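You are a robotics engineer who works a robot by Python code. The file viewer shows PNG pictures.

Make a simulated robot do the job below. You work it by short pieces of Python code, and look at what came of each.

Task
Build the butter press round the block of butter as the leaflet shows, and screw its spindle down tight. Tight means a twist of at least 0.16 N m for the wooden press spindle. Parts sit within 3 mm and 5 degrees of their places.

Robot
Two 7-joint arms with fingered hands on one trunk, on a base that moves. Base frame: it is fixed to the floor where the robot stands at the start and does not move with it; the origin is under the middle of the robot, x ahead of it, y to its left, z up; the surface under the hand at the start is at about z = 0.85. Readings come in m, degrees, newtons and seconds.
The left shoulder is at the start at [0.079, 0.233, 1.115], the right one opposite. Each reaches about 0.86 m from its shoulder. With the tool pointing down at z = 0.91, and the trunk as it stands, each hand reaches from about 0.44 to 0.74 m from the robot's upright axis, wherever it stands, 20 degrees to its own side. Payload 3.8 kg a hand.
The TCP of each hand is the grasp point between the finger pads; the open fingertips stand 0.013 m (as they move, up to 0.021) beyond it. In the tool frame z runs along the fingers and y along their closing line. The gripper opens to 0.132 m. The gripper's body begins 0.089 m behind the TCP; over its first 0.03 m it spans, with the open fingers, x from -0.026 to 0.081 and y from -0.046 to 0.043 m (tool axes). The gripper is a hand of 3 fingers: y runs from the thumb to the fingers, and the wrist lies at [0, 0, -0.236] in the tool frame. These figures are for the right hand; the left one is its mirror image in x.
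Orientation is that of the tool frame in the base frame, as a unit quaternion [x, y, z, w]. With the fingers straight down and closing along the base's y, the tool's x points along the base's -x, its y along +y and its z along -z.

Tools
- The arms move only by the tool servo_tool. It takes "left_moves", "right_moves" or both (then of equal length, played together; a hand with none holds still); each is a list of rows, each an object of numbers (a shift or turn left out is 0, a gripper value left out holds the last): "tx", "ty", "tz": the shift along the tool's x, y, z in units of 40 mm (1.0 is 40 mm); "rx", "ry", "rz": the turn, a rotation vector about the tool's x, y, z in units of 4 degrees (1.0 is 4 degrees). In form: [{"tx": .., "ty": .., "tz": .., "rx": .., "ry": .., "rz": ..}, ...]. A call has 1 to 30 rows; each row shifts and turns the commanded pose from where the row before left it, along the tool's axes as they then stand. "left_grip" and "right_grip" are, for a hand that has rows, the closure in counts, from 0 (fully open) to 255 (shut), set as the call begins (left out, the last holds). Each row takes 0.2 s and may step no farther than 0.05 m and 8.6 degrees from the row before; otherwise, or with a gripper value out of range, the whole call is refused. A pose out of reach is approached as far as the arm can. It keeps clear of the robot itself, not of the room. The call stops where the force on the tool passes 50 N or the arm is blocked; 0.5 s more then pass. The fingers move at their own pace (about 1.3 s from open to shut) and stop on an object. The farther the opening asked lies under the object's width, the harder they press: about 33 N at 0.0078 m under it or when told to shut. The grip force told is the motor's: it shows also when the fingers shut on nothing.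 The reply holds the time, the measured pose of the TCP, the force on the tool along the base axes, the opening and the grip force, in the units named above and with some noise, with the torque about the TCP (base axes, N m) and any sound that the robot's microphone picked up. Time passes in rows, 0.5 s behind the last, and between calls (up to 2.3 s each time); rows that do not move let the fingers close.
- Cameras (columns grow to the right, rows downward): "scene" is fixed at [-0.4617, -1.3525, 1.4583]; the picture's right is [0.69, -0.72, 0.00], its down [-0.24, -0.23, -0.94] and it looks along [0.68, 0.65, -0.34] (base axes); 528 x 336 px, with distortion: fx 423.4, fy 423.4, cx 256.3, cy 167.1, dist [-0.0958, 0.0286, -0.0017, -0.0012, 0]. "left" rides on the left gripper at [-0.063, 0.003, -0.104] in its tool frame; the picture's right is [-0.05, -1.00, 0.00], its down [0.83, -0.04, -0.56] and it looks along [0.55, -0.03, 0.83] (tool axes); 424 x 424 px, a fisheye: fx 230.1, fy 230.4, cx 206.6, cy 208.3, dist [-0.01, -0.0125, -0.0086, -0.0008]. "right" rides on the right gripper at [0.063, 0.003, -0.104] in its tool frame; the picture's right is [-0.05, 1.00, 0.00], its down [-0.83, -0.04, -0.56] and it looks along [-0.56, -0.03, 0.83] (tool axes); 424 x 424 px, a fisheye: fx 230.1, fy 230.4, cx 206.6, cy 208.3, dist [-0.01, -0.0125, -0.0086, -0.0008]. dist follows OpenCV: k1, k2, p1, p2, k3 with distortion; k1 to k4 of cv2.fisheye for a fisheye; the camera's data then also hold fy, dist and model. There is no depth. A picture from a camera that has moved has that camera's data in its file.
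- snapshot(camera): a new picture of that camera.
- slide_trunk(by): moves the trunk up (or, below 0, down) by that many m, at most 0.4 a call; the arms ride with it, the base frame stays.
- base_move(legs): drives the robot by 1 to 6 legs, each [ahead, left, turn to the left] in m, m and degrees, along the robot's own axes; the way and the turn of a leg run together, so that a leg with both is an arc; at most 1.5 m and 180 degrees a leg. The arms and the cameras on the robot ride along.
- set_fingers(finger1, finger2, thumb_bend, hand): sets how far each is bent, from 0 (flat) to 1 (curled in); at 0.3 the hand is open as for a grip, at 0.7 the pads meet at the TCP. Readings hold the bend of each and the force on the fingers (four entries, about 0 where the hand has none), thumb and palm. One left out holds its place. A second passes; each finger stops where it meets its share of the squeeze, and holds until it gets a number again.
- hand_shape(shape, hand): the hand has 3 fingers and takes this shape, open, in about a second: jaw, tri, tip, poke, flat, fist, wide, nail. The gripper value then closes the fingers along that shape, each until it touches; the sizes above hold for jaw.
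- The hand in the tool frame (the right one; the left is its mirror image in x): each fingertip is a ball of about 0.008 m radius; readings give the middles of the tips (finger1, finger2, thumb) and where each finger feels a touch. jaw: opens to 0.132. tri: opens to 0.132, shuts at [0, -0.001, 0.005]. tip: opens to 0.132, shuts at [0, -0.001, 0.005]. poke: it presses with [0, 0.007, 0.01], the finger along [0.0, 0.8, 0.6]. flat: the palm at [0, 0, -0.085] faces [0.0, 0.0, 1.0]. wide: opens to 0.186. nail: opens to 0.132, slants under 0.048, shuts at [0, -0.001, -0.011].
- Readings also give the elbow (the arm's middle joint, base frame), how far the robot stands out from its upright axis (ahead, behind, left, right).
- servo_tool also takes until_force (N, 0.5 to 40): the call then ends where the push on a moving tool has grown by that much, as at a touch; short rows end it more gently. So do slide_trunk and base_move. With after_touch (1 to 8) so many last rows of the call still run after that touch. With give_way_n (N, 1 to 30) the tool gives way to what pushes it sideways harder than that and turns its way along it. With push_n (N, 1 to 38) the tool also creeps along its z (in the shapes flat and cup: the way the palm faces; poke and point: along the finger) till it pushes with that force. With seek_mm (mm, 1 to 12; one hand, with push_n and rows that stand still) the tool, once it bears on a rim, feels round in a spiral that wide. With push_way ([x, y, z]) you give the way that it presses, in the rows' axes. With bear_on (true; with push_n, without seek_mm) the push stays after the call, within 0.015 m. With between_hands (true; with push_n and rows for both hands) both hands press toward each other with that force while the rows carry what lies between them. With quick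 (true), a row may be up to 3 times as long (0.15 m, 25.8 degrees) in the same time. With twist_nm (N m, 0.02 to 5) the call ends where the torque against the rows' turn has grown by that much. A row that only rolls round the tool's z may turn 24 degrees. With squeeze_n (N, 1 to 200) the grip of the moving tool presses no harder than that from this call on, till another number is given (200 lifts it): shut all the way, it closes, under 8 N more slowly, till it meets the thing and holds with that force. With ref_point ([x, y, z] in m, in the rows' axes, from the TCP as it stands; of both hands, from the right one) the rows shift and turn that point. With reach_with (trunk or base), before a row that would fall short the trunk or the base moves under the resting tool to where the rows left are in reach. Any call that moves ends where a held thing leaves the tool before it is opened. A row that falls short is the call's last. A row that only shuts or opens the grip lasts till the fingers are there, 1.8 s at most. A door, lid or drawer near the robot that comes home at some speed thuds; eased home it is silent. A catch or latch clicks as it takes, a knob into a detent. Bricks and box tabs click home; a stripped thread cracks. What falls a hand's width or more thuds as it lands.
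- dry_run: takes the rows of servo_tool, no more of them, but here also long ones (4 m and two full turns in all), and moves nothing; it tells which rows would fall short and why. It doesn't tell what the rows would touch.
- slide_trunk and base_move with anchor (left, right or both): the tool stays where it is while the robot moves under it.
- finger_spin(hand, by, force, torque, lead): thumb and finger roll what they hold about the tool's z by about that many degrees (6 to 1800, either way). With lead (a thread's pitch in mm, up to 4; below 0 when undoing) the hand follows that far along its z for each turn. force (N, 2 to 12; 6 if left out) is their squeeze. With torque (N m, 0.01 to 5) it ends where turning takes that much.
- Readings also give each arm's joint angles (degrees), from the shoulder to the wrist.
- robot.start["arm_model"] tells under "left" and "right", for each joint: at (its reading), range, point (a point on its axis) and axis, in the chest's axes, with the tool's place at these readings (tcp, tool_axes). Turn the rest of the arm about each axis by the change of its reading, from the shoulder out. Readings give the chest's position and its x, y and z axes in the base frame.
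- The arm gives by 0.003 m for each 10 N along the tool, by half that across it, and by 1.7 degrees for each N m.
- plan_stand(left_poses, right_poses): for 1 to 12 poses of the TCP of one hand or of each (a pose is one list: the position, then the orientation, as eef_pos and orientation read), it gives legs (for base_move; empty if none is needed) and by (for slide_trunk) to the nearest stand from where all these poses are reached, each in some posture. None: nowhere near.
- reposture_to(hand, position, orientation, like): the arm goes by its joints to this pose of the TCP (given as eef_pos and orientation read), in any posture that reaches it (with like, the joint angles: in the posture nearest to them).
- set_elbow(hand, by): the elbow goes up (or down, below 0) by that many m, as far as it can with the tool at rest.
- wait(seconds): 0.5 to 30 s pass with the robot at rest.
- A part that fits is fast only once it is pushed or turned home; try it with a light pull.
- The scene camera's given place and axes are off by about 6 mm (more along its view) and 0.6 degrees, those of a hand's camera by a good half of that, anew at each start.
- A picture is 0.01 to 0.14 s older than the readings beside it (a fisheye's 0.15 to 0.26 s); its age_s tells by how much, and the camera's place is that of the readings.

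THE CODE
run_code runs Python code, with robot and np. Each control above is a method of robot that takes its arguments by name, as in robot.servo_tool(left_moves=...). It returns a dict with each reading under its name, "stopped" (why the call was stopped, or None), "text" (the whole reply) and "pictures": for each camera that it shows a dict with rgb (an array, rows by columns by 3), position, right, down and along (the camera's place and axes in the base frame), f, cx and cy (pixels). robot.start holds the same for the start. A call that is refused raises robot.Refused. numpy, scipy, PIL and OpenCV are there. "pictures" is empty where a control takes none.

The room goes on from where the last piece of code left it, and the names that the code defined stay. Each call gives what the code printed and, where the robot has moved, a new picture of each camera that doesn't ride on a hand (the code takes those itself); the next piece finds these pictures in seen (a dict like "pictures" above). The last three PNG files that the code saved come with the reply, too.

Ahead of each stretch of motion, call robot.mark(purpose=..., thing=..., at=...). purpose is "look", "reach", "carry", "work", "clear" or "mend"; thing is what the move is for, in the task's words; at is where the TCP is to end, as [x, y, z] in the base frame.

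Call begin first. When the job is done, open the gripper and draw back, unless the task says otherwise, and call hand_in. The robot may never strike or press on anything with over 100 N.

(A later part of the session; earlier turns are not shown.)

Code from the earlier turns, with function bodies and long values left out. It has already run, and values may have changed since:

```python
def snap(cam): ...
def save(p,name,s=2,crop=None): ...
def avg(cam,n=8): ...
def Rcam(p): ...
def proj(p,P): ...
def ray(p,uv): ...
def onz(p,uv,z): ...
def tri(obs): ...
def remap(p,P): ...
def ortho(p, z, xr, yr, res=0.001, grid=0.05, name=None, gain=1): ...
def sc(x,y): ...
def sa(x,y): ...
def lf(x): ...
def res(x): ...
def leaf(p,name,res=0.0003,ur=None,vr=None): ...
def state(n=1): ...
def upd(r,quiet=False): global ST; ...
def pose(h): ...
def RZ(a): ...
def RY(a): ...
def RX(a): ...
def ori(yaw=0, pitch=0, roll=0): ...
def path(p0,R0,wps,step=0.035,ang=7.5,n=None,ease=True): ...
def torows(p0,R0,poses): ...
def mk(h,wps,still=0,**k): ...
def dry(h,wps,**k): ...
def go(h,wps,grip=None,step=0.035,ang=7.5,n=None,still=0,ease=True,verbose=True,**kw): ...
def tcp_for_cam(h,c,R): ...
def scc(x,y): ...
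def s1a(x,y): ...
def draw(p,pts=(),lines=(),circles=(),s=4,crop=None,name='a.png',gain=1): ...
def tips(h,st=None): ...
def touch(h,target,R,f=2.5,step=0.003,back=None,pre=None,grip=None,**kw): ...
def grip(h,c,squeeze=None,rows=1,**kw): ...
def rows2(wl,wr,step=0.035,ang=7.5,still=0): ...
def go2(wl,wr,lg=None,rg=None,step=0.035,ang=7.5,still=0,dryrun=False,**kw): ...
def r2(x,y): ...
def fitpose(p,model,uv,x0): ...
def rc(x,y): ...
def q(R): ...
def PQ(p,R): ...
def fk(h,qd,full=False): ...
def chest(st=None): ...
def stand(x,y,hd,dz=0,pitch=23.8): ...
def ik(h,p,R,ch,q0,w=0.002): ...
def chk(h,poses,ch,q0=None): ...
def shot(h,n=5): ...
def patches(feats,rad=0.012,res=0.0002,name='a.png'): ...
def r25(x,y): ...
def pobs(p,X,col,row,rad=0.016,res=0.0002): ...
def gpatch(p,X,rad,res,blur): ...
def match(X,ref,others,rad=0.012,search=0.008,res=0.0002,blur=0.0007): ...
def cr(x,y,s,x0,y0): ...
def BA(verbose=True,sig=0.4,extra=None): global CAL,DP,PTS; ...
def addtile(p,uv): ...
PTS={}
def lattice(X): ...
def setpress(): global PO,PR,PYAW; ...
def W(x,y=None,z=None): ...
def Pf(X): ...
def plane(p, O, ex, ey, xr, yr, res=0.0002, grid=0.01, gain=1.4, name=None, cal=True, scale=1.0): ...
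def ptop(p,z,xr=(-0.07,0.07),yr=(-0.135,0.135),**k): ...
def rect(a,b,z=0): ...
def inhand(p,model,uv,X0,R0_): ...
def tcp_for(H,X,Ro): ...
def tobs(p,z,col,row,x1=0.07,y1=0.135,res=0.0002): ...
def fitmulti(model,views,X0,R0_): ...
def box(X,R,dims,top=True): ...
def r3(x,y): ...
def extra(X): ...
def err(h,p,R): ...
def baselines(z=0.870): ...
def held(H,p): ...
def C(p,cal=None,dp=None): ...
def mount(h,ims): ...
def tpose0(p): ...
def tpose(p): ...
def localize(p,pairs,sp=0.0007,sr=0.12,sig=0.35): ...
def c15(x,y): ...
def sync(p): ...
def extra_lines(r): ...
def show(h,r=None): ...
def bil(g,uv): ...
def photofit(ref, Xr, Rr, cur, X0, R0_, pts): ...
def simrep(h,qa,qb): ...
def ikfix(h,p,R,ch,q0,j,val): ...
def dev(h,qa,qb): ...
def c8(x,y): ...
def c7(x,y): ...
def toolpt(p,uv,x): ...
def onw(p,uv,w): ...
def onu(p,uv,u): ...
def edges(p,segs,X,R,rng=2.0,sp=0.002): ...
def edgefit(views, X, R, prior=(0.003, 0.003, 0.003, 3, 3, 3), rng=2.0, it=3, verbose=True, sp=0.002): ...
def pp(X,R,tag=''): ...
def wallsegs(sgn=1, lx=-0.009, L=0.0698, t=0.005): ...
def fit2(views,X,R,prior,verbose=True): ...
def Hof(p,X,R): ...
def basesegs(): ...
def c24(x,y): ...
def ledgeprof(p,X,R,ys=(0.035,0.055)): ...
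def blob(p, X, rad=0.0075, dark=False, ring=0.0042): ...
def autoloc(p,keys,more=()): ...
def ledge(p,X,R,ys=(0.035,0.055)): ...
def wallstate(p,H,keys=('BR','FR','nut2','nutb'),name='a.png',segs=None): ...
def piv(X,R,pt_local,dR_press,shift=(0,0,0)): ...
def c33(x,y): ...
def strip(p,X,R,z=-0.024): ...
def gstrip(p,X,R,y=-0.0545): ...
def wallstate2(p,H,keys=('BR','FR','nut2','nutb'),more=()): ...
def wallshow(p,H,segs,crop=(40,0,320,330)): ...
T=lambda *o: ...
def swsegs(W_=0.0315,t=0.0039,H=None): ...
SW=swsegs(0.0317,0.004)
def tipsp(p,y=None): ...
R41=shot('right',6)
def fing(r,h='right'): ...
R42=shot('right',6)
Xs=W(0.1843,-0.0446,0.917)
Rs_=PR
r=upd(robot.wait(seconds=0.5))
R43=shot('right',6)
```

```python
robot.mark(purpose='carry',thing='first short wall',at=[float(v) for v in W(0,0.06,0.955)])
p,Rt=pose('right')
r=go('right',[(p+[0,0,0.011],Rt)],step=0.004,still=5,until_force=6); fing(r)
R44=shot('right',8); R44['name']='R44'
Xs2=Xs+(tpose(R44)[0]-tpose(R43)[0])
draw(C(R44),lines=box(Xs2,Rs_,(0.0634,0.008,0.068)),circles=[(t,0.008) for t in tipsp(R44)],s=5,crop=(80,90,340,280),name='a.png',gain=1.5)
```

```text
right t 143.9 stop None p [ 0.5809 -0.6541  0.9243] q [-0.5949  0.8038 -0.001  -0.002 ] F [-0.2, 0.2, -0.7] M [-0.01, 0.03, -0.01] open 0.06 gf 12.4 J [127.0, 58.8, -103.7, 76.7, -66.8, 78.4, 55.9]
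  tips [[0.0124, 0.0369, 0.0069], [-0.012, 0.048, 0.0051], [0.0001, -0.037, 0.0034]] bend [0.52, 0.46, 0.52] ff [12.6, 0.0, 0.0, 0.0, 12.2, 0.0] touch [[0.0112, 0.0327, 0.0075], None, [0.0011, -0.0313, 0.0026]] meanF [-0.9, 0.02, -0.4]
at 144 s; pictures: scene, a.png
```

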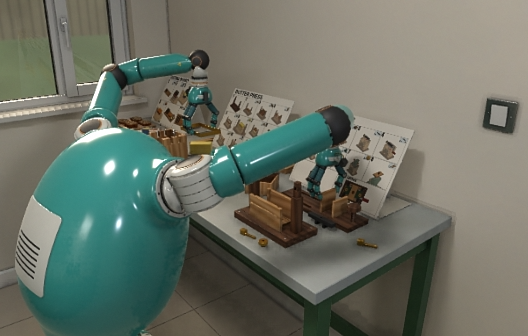

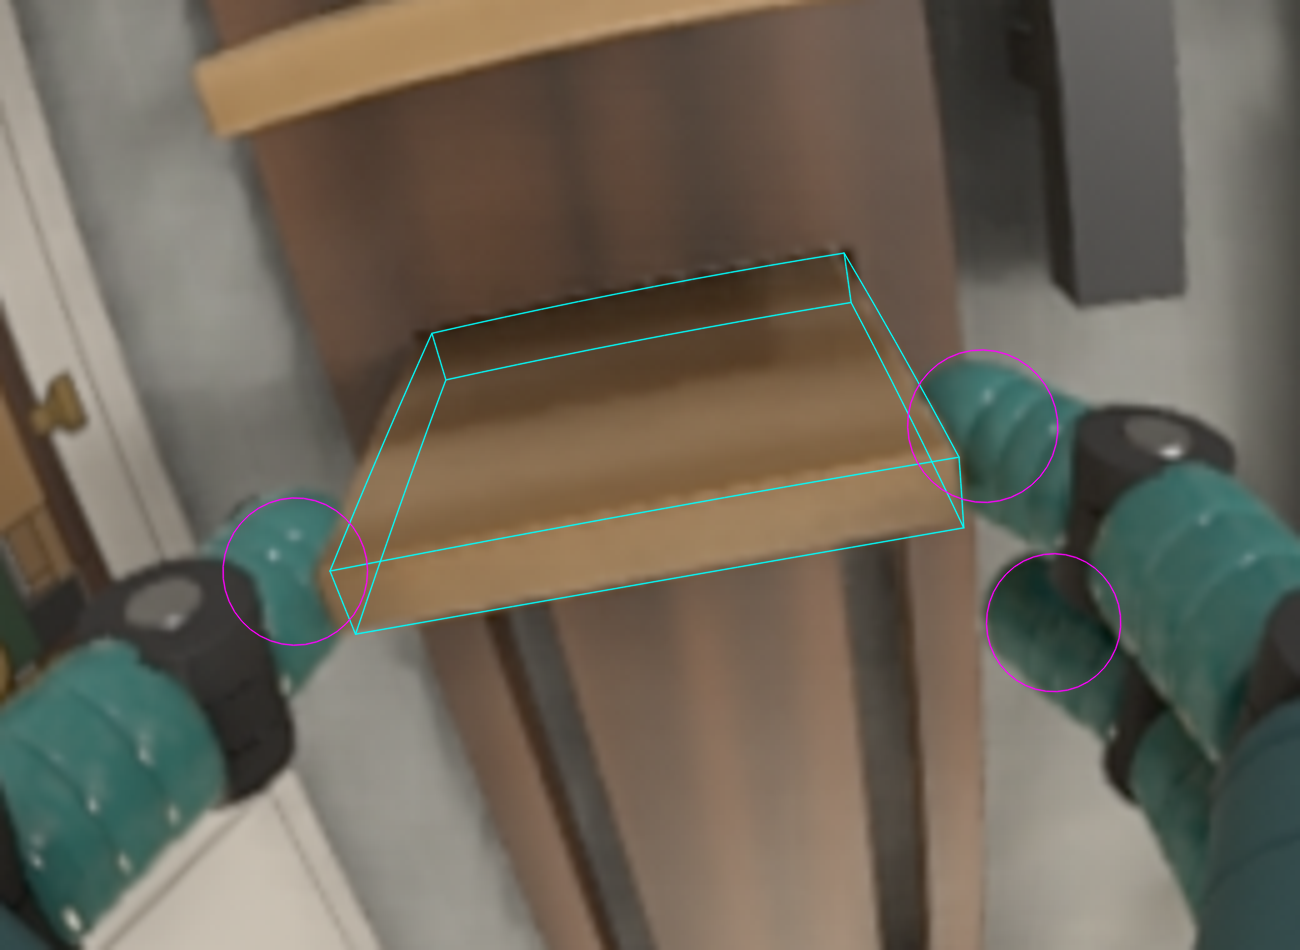

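```python
Hs=Hof(R44,Xs2+PR.apply([0.0008,-0.0008,0]),Rs_); print(Hs[0])
sync(R44); p,Rt=pose('right')
p1,Rq=tcp_for(Hs,W(0,0.0545,0.950+0.068),PR)
r=go('right',[(p+[0,0,0.03],Rt),(W(0.17,-0.03,1.02),Rq),(W(0.06,0.02,1.03),Rq),(W(0.002,0.048,1.026),Rq),(p1,Rq)],step=0.026,still=4); fing(r); err('right',p1,Rq)
R45=shot('right',8); R45['name']='R45'
def mould(z=0.94):
    L=[]
    for s in (1,-1):
        o=[(0.0383,0.07),(0.0383,-0.07),(0.0283,-0.07),(0.0283,-0.059),(0.0323,-0.059),(0.0323,-0.05),(0.0283,-0.05),(0.0283,0.05),(0.0323,0.05),(0.0323,0.059),(0.0283,0.059),(0.0283,0.07),(0.0383,0.07)]
        L.append(W(np.array([(s*a,b,z) for a,b in o])))
    return L
Xh,Rh_=held(Hs,R45)
draw(C(R45),lines=mould()+[(l,(255,0,255)) for l in box(Xh,Rh_,(0.0634,0.008,0.068))],s=5,crop=(80,20,340,280),name='a.png',gain=1.4); save(R45,'b.png',2.5)
```

```text
[ 0.0055  0.0001 -0.0027]
right t 147.4 stop None p [ 0.4101 -0.5307  1.0151] q [-0.5949  0.8038 -0.001  -0.002 ] F [-0.4, 0.3, -0.3] M [0.0, 0.0, -0.01] open 0.06 gf 12.7 J [144.3, 60.5, -98.2, 110.6, -59.6, 79.9, 90.2]
  tips [[0.0124, 0.0369, 0.0069], [-0.012, 0.048, 0.0051], [0.0001, -0.037, 0.0034]] bend [0.52, 0.46, 0.52] ff [12.4, 0.1, 0.0, 0.0, 12.4, 0.0] touch [[0.0111, 0.0307, 0.0072], None, [0.0004, -0.0312, 0.0037]] meanF [-0.07, -0.15, -0.29]
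  err mm (press axes) [-1.2  0.6 -0.2] deg [0.08 0.05 0.01]
at 147 s; pictures: scene, a.png, b.png
```

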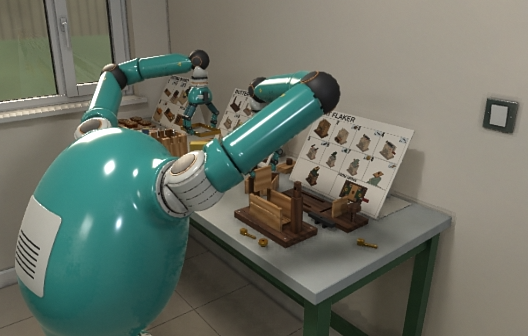

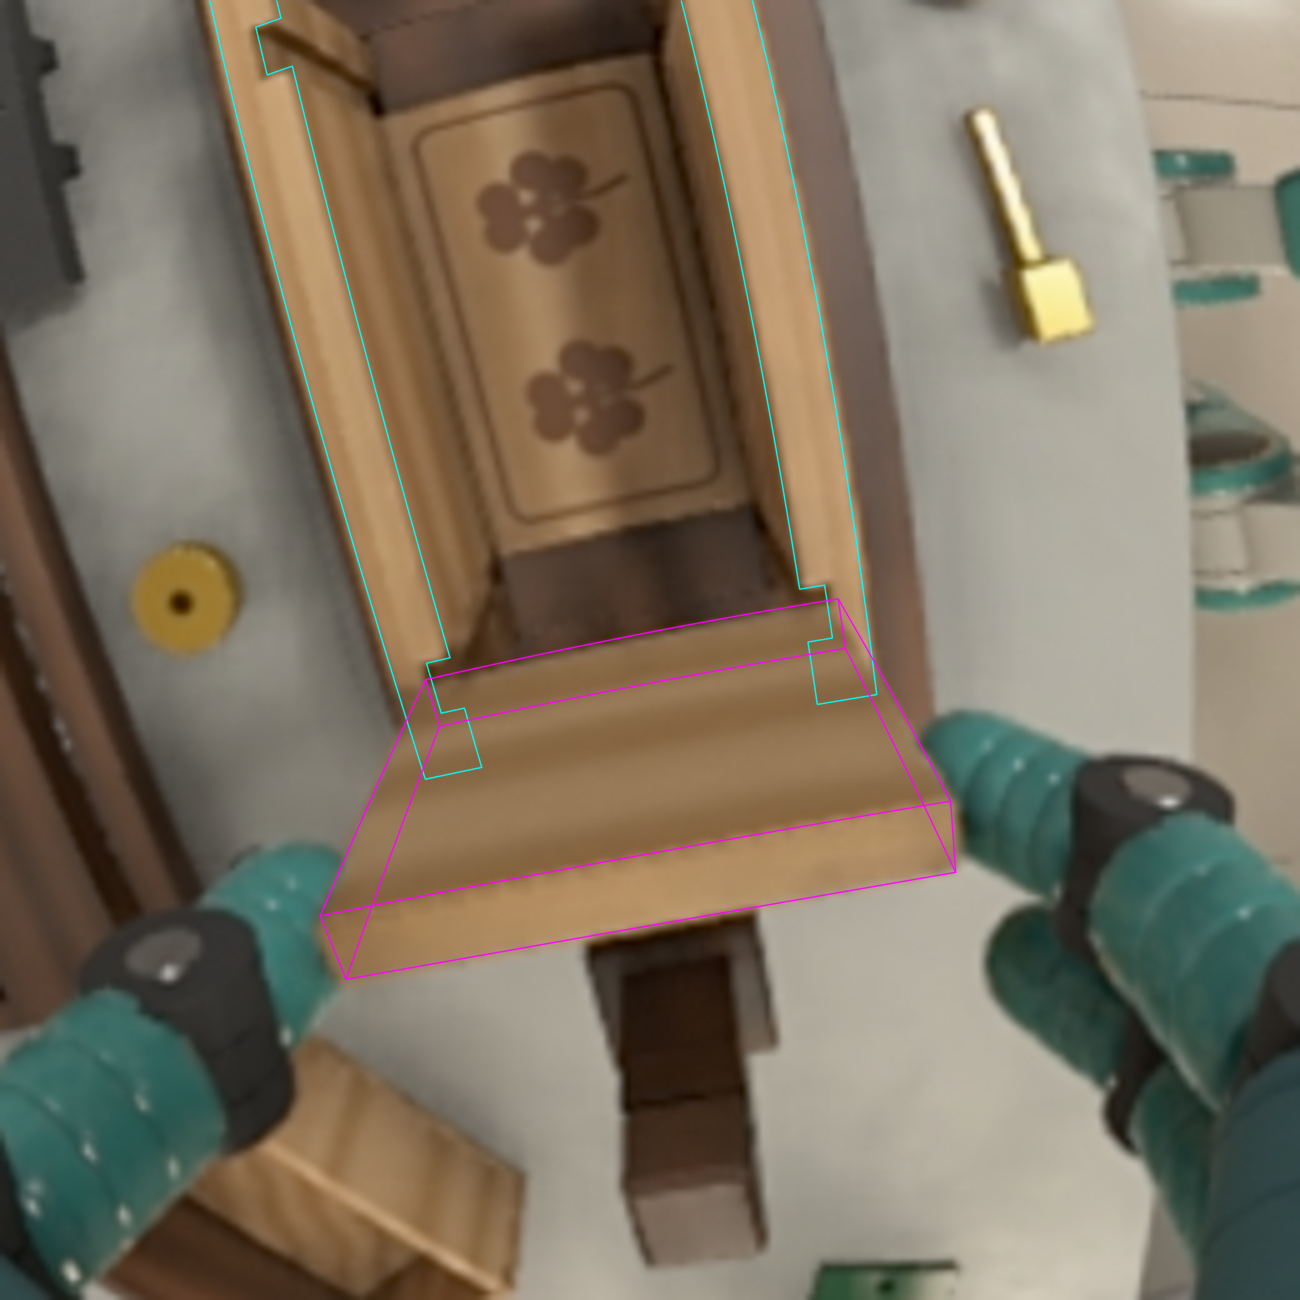

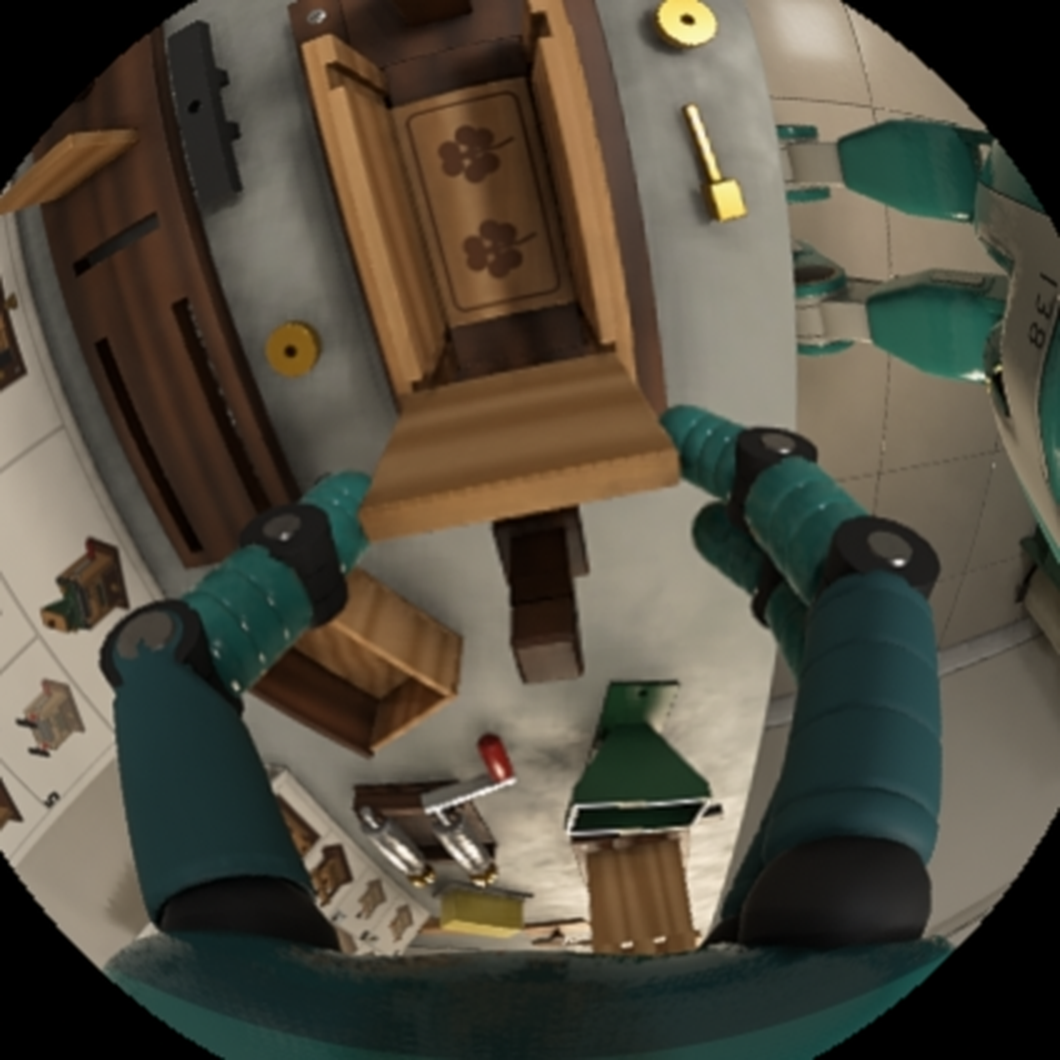

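```python
import inspect
print(Hs, SW)
print(pose('right'))
```

```text
(array([ 0.0055,  0.0001, -0.0027]), Rotation.from_matrix(array([[-0.1577, -0.9875,  0.0057],
                            [-0.9875,  0.1577, -0.0003],
                            [-0.0006, -0.0056, -1.    ]]))) [((-0.024, 0.004, 0), (0.024, 0.004, 0)), ((-0.024, -0.004, 0), (0.024, -0.004, 0)), ((0.0317, -0.0025, 0), (0.0317, 0.0025, 0)), ((-0.0317, -0.0025, 0), (-0.0317, 0.0025, 0))]
(array([ 0.4101, -0.5307,  1.0151]), Rotation.from_matrix(array([[-0.2923, -0.9563, -0.002 ],
                            [-0.9563,  0.2923, -0.004 ],
                            [ 0.0044,  0.0008, -1.    ]])))
at 147 s; pictures: none, as the robot has not moved
```

```python
R46=shot('right',6); R46['name']='R46'
X,Rw=held(Hs,R46); pp(X,Rw,'wall')
draw(C(R46),lines=[(l,(255,255,0)) for l in mould(0.94)]+[(l,(0,255,255)) for l in box(X,Rw,(0.008,0.0634,0.068))],s=2.5,name='a.png',gain=1.3)
save(R46,'b.png',s=2.5)
print(PTS.keys())
```

```text
wall press mm [  -1.09   53.28 1018.24] deg [0.09 0.06 0.1 ]
dict_keys(['FL', 'BL', 'FR', 'BR', 'nut', 'cl1', 'cl2', 'pc1', 'pc2', 'pc3', 'pc4', 'hop', 'hoop0', 'hoop1', 'hoop2', 'hoop3', 'fs1', 'fs2', 'ym', 'yh', 'lBL', 'lidc', 'lidd', 'T0_-1', 'T0_0', 'T0_1', 'T0_2', 'T-1_-1', 'T-1_0', 'T-1_1', 'T-2_0', 'T-2_1', 'T-1_2', 'T-1_3', 'nut2', 'bar', 'lp0', 'lp1', 'lp2', 'lp3', 'nutb', 'tp0', 'tp1', 'tp2', 'tp3', 's_nlo', 's_nli', 's_fli', 's_flo', 'cFR', 'cBR'])
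at 147 s; pictures: a.png, b.png
```

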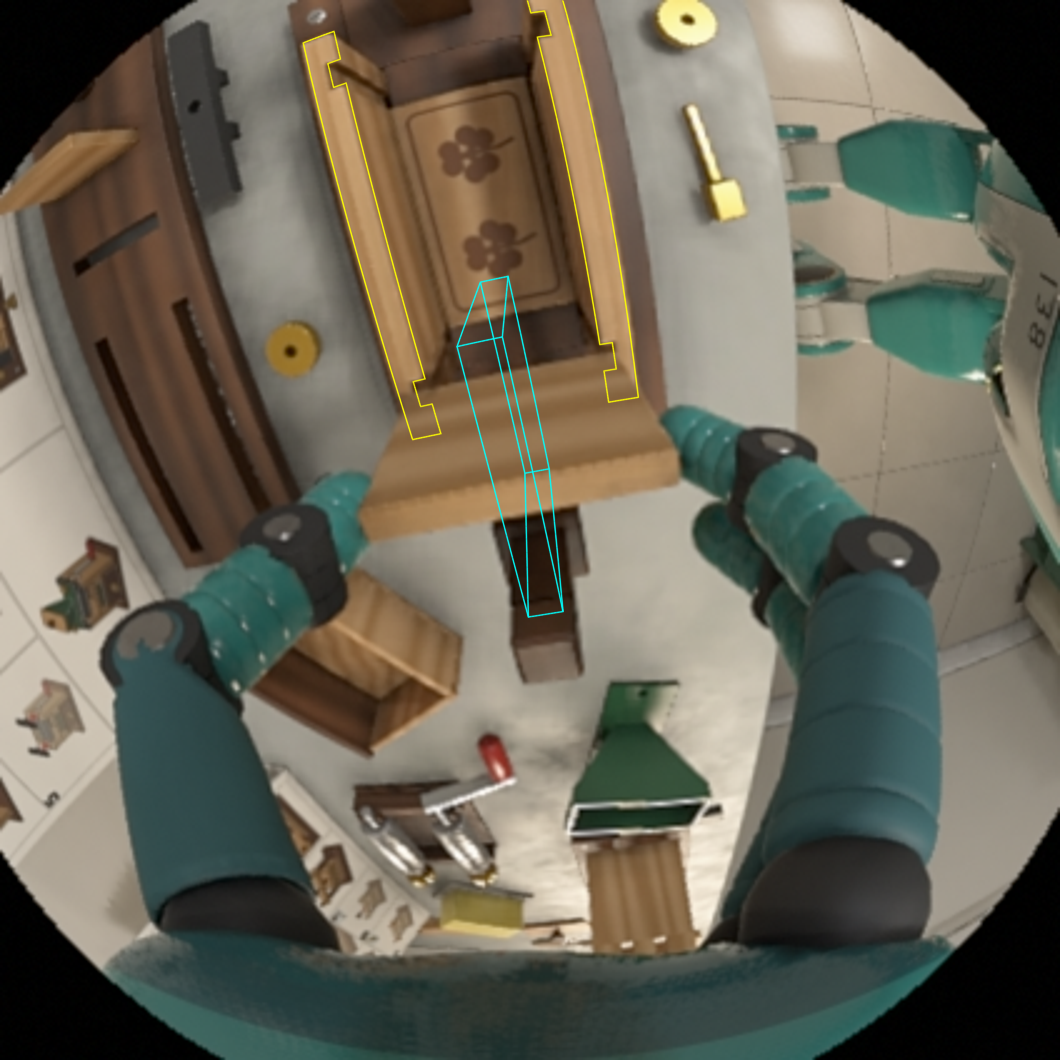

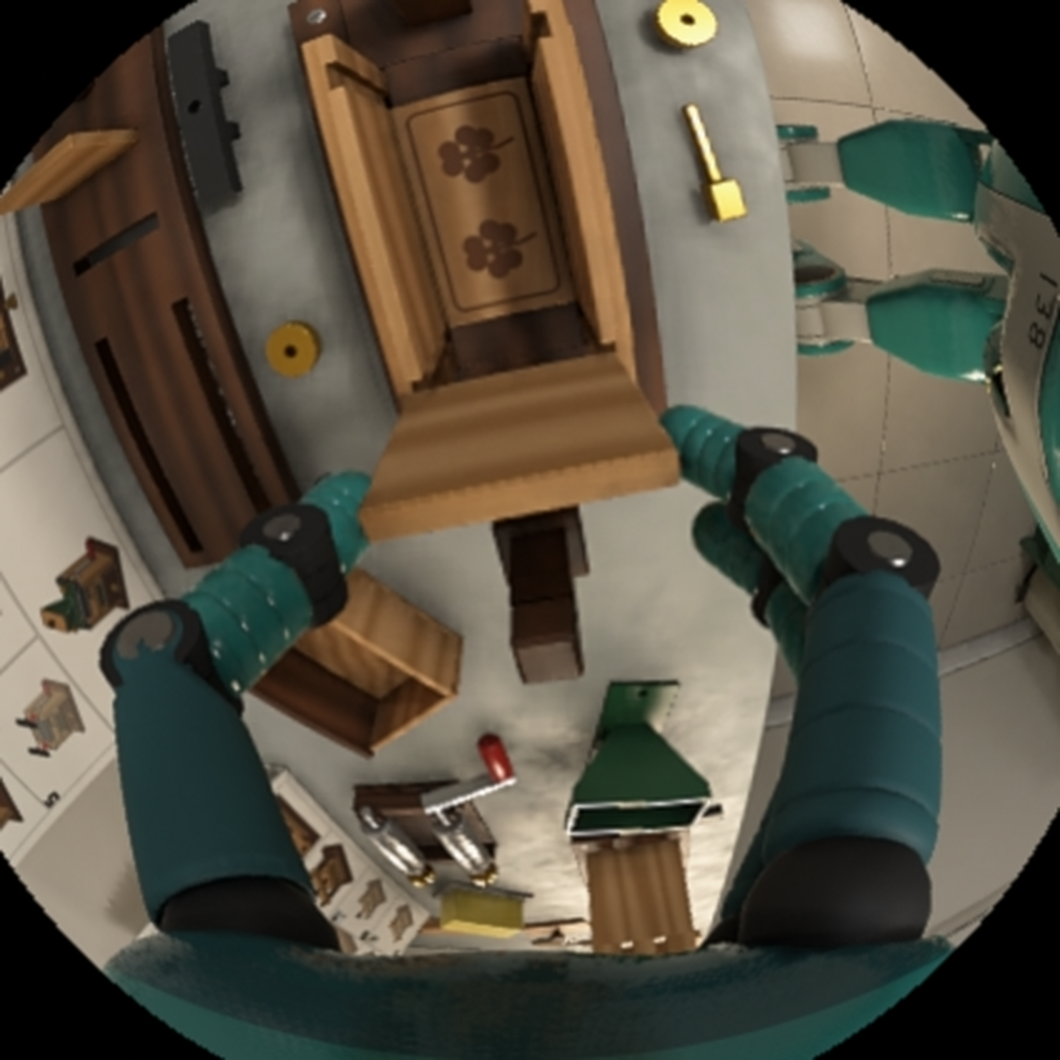

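```python
for k in ['BR','nut2','nutb','bar','cFR','cBR','cl1','cl2']:
    print(k,np.round(Pf(PTS[k])*1e3,1),np.round(proj(C(R46),PTS[k])*2.5))
autoloc(R46,['BR','nut2','nutb','bar'])
X,Rw=held(Hs,R46); pp(X,Rw,'wall')
draw(C(R46),lines=[(l,(255,255,0)) for l in mould(0.94)]+[(l,(0,255,255)) for l in box(X,Rw,(0.0634,0.008,0.068))],s=7,crop=(135,110,285,230),name='a.png',gain=1.3)
save(R46,'b.png',s=7,crop=(135,110,285,230))
draw(C(R46),lines=[(l,(255,255,0)) for l in mould(0.94)],s=7,crop=(105,0,255,120),name='c.png',gain=1.3)
```

```text
BR [  50.1 -107.6  870.6] [316.  16.]
nut2 [103.9  43.7 866. ] [291. 351.]
nutb [-100.7  -72.8  865.5] [688.  20.]
bar [112.7 -87.5 874.3] [194. 106.]
cFR [ -61.6 -120.9  869.9] [574. -62.]
cBR [  62.  -121.2  869.5] [287.   5.]
cl1 [  4.3 244.3 857.8] [569. 624.]
cl2 [-36.4 251.2 858.3] [635. 621.]
localize [0.31 0.29 0.22] [-0.03  0.04  0.02] res [-0.3 -0.2  0.1 -0.   0.1  0.2  0.1  0.1]
wall press mm [  -1.39   53.78 1018.25] deg [0.12 0.09 0.1 ]
at 147 s; pictures: a.png, b.png, c.png
```

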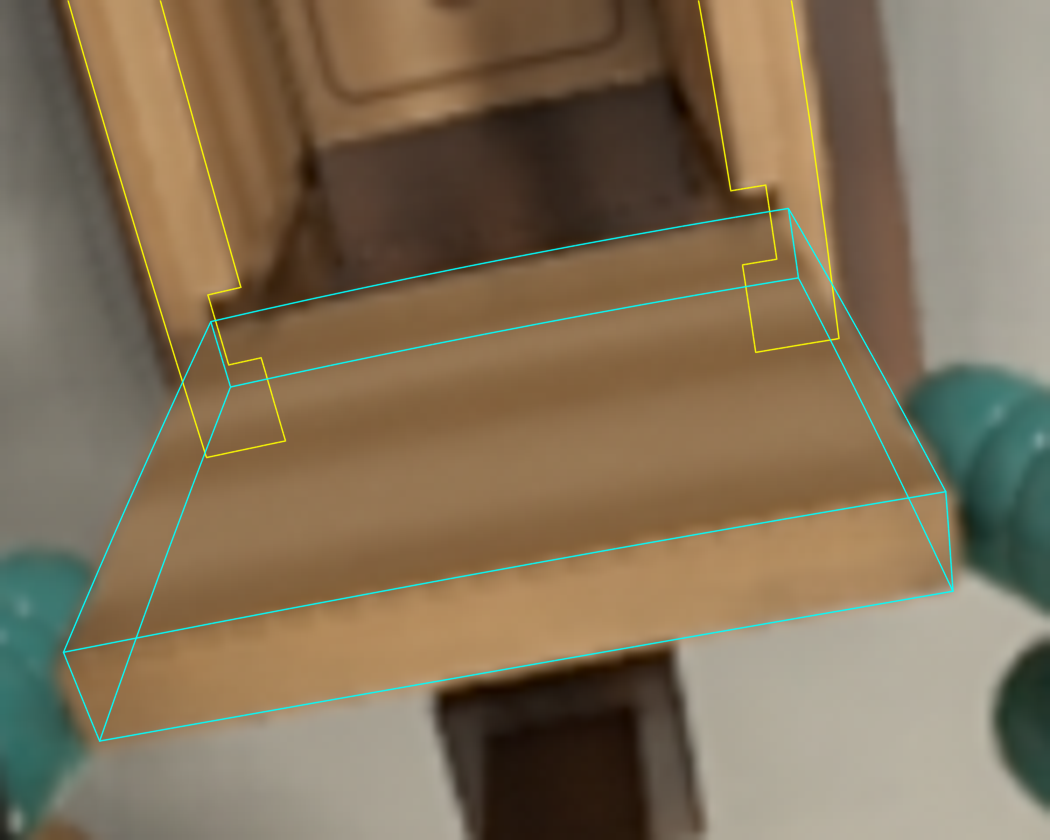

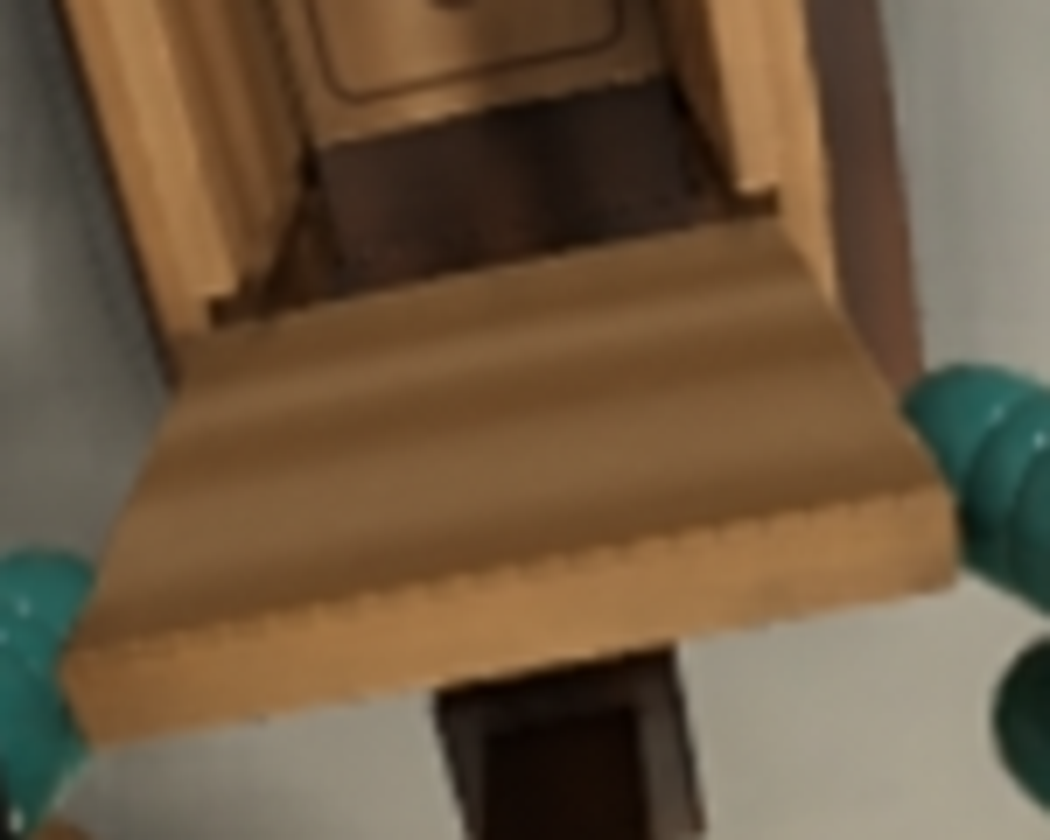

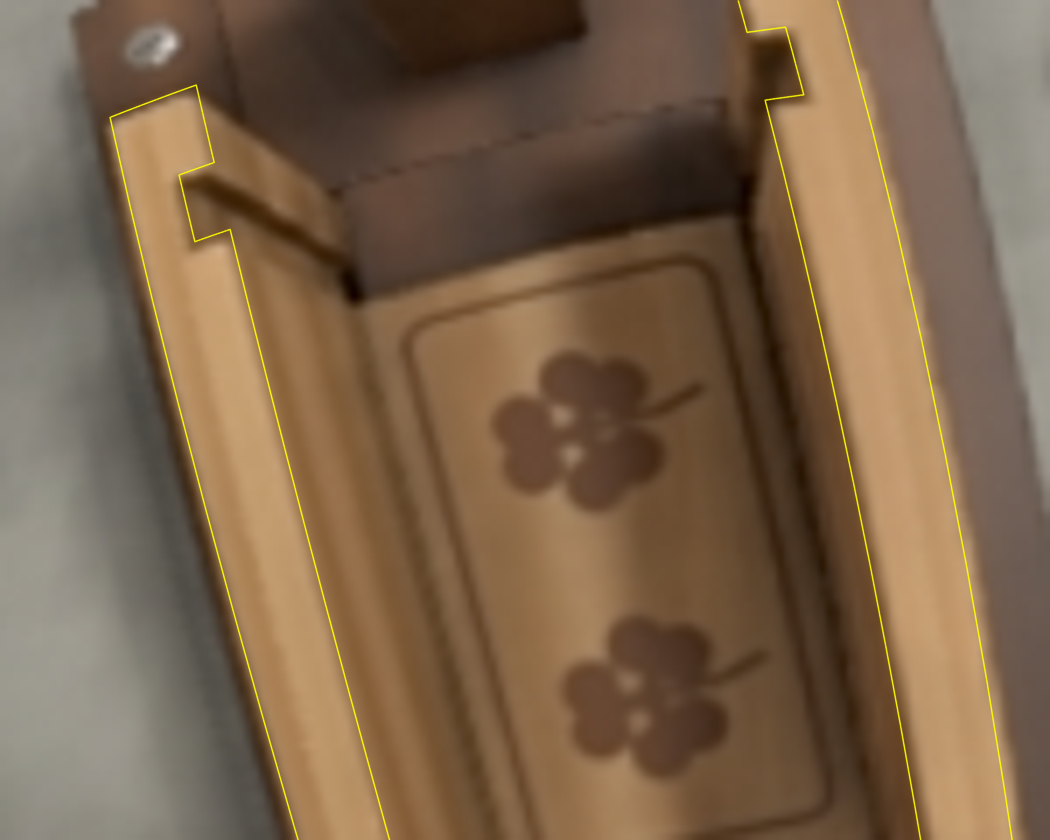

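```python
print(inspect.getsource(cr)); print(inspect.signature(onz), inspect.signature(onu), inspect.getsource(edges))
c=C(R46)
def cv(x,y,crop=(135,110),s=7): return np.array([(x+.5)/s-.5+crop[0],(y+.5)/s-.5+crop[1]])
for z in (0.948,0.950,0.953,0.956):
    a=Pf(onz(c,cv(178,337),z)); b=Pf(onz(c,cv(778,214),z)); print(z,np.round(a*1e3,1),np.round(b*1e3,1),'width',round(np.linalg.norm(a-b)*1e3,1),'mid',np.round((a+b)/2*1e3,1))
for z in (1.018,1.0165,1.02):
    P=[Pf(onz(c,cv(*u),z)) for u in [(58,660),(952,487),(88,748),(957,585)]]; print(z,np.round(np.array(P)*1e3,1).tolist())
for u in [(211,299),(242,291),(738,193),(776,186)]: print('groove',np.round(Pf(onz(c,cv(*u),0.94))*1e3,1))
save(R46,'b.png',s=16,crop=(150,140,190,180)); save(R46,'c.png',s=16,crop=(225,120,265,160))
```

```text
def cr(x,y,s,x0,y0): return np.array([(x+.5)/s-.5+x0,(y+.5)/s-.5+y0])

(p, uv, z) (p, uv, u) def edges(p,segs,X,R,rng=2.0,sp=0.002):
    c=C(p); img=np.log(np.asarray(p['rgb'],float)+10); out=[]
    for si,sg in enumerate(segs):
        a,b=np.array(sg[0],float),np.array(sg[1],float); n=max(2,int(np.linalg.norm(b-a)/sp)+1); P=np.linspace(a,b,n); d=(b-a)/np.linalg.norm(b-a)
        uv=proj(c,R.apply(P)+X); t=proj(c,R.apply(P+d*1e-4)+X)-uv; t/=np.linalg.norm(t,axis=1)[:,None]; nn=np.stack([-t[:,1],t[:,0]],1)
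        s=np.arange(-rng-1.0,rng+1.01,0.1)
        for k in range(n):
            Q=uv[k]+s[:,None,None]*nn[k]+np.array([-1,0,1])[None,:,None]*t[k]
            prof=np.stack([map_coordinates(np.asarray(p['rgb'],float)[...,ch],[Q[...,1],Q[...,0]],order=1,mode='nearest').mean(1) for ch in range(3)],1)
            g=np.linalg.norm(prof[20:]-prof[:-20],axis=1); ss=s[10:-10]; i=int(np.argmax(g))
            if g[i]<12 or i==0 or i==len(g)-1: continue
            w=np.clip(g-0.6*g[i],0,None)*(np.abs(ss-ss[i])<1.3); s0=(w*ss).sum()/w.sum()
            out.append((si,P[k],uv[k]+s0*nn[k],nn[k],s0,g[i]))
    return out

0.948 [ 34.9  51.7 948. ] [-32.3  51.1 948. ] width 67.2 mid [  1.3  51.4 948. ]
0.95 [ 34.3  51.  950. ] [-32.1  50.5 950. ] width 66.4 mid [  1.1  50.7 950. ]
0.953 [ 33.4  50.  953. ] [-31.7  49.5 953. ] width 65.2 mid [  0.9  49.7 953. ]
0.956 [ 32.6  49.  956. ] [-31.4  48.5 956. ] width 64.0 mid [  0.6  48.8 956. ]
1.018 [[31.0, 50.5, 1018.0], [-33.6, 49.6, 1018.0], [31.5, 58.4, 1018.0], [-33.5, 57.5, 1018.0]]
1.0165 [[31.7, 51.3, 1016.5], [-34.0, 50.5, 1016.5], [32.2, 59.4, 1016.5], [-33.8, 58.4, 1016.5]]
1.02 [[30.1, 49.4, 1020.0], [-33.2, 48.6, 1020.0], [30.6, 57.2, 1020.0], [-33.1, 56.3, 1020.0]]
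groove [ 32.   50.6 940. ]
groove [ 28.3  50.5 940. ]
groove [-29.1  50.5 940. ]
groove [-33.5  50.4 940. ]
at 147 s; pictures: b.png, c.png
```

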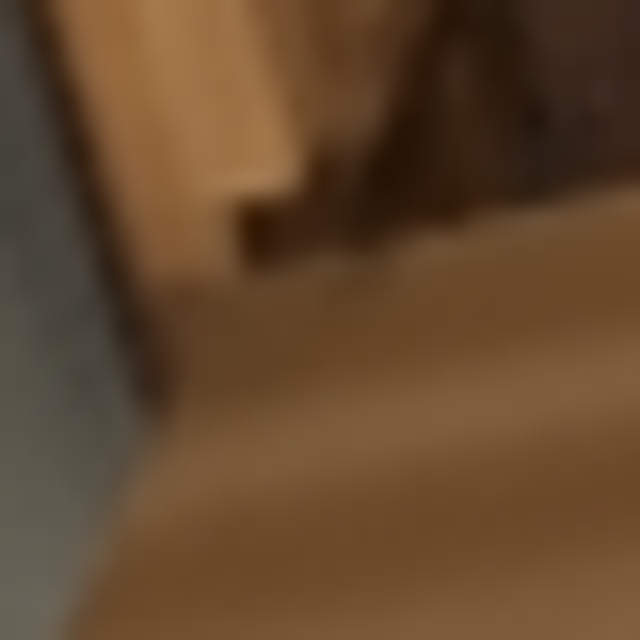

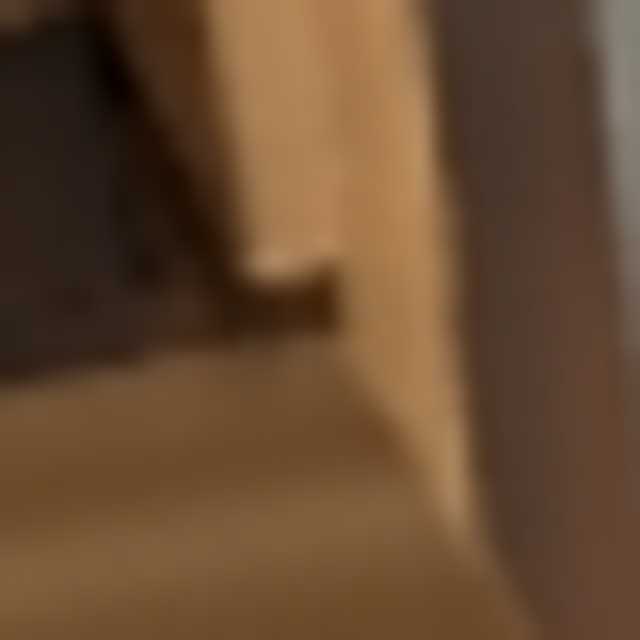

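```python
p0,R0=pose('right'); print(p0, Pf(p0))
tgt=p0.copy(); tgt[2]=0.9565
robot.mark(purpose='carry',thing='short wall',at=[float(v) for v in tgt])
r=touch('right',tgt,R0,f=2.5,step=0.004)
R47=shot('right',5); R47['name']='R47'
X,Rw=held(Hs,R47); pp(X,Rw,'wall')
draw(C(R47),lines=[(l,(255,255,0)) for l in mould(0.94)]+[(l,(0,255,255)) for l in box(X,Rw,(0.0634,0.008,0.068))],s=6,crop=(125,90,295,240),name='a.png',gain=1.3)
save(R47,'b.png',s=6,crop=(125,90,295,240))
```

```text
[ 0.4101 -0.5307  1.0151] [-0.0002  0.0604  1.0151]
right t 151.2 stop stopped in row 15 (right hand): the force on the tool changed by as much as was asked; the commanded pose now lies on the row's line, as far along as the tool got p [ 0.4099 -0.5344  0.9579] q [-0.5949  0.8038 -0.001  -0.002 ] F [0.0, 1.0, 0.2] M [0.01, 0.01, 0.01] open 0.0611 gf 7.5 J [139.7, 59.3, -101.7, 114.3, -65.5, 73.0, 92.8]
  !! ["stopped in row 15 (right hand): the force on the tool changed by as much as was asked; the commanded pose now lies on the row's line, as far along as the tool got"]
wall press mm [ -0.53  52.39 960.27] deg [-0.06  0.08  0.09]
at 152 s; pictures: scene, a.png, b.png
```

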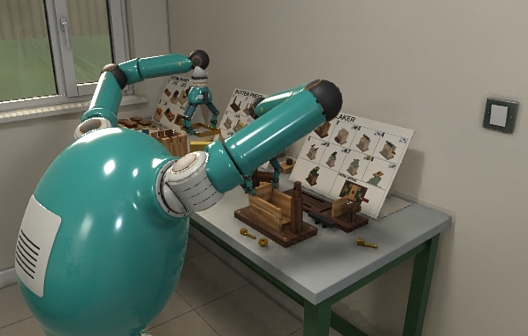

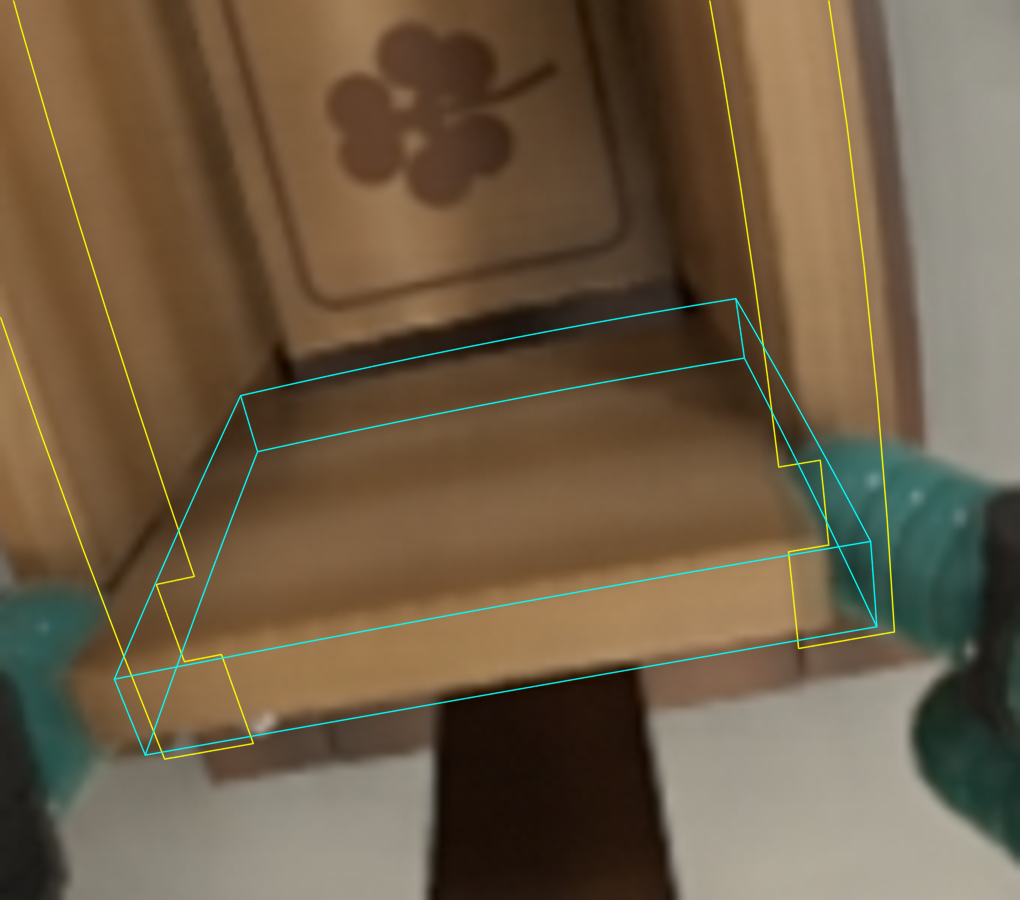

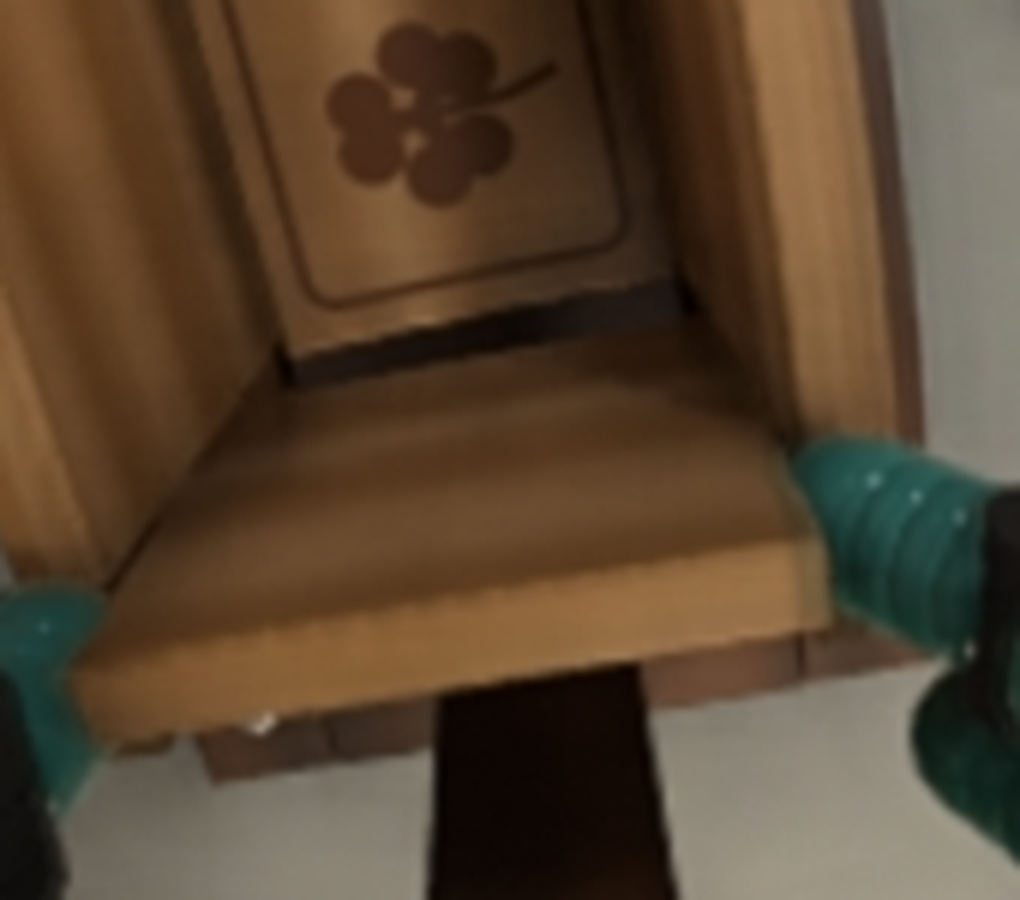

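```python
draw(C(R47),lines=[(l,(255,255,0)) for l in mould(0.94)],s=2.5,name='a.png',gain=1.3)
save(R47,'b.png',s=4,crop=(80,0,340,260))
save(seen['scene'],'c.png',s=8,crop=(220,160,340,260))
fing(r)
```

```text
tips [[0.0121, 0.0302, 0.0054], [-0.012, 0.048, 0.0051], [0.0002, -0.0455, 0.0063]] bend [0.56, 0.46, 0.52] ff [7.7, 0.1, 0.1, 0.0, 7.4, 0.0] touch [[0.0115, 0.0246, 0.0074], None, [0.0013, -0.039, 0.0039]] meanF None
at 152 s; pictures: a.png, b.png, c.png
```

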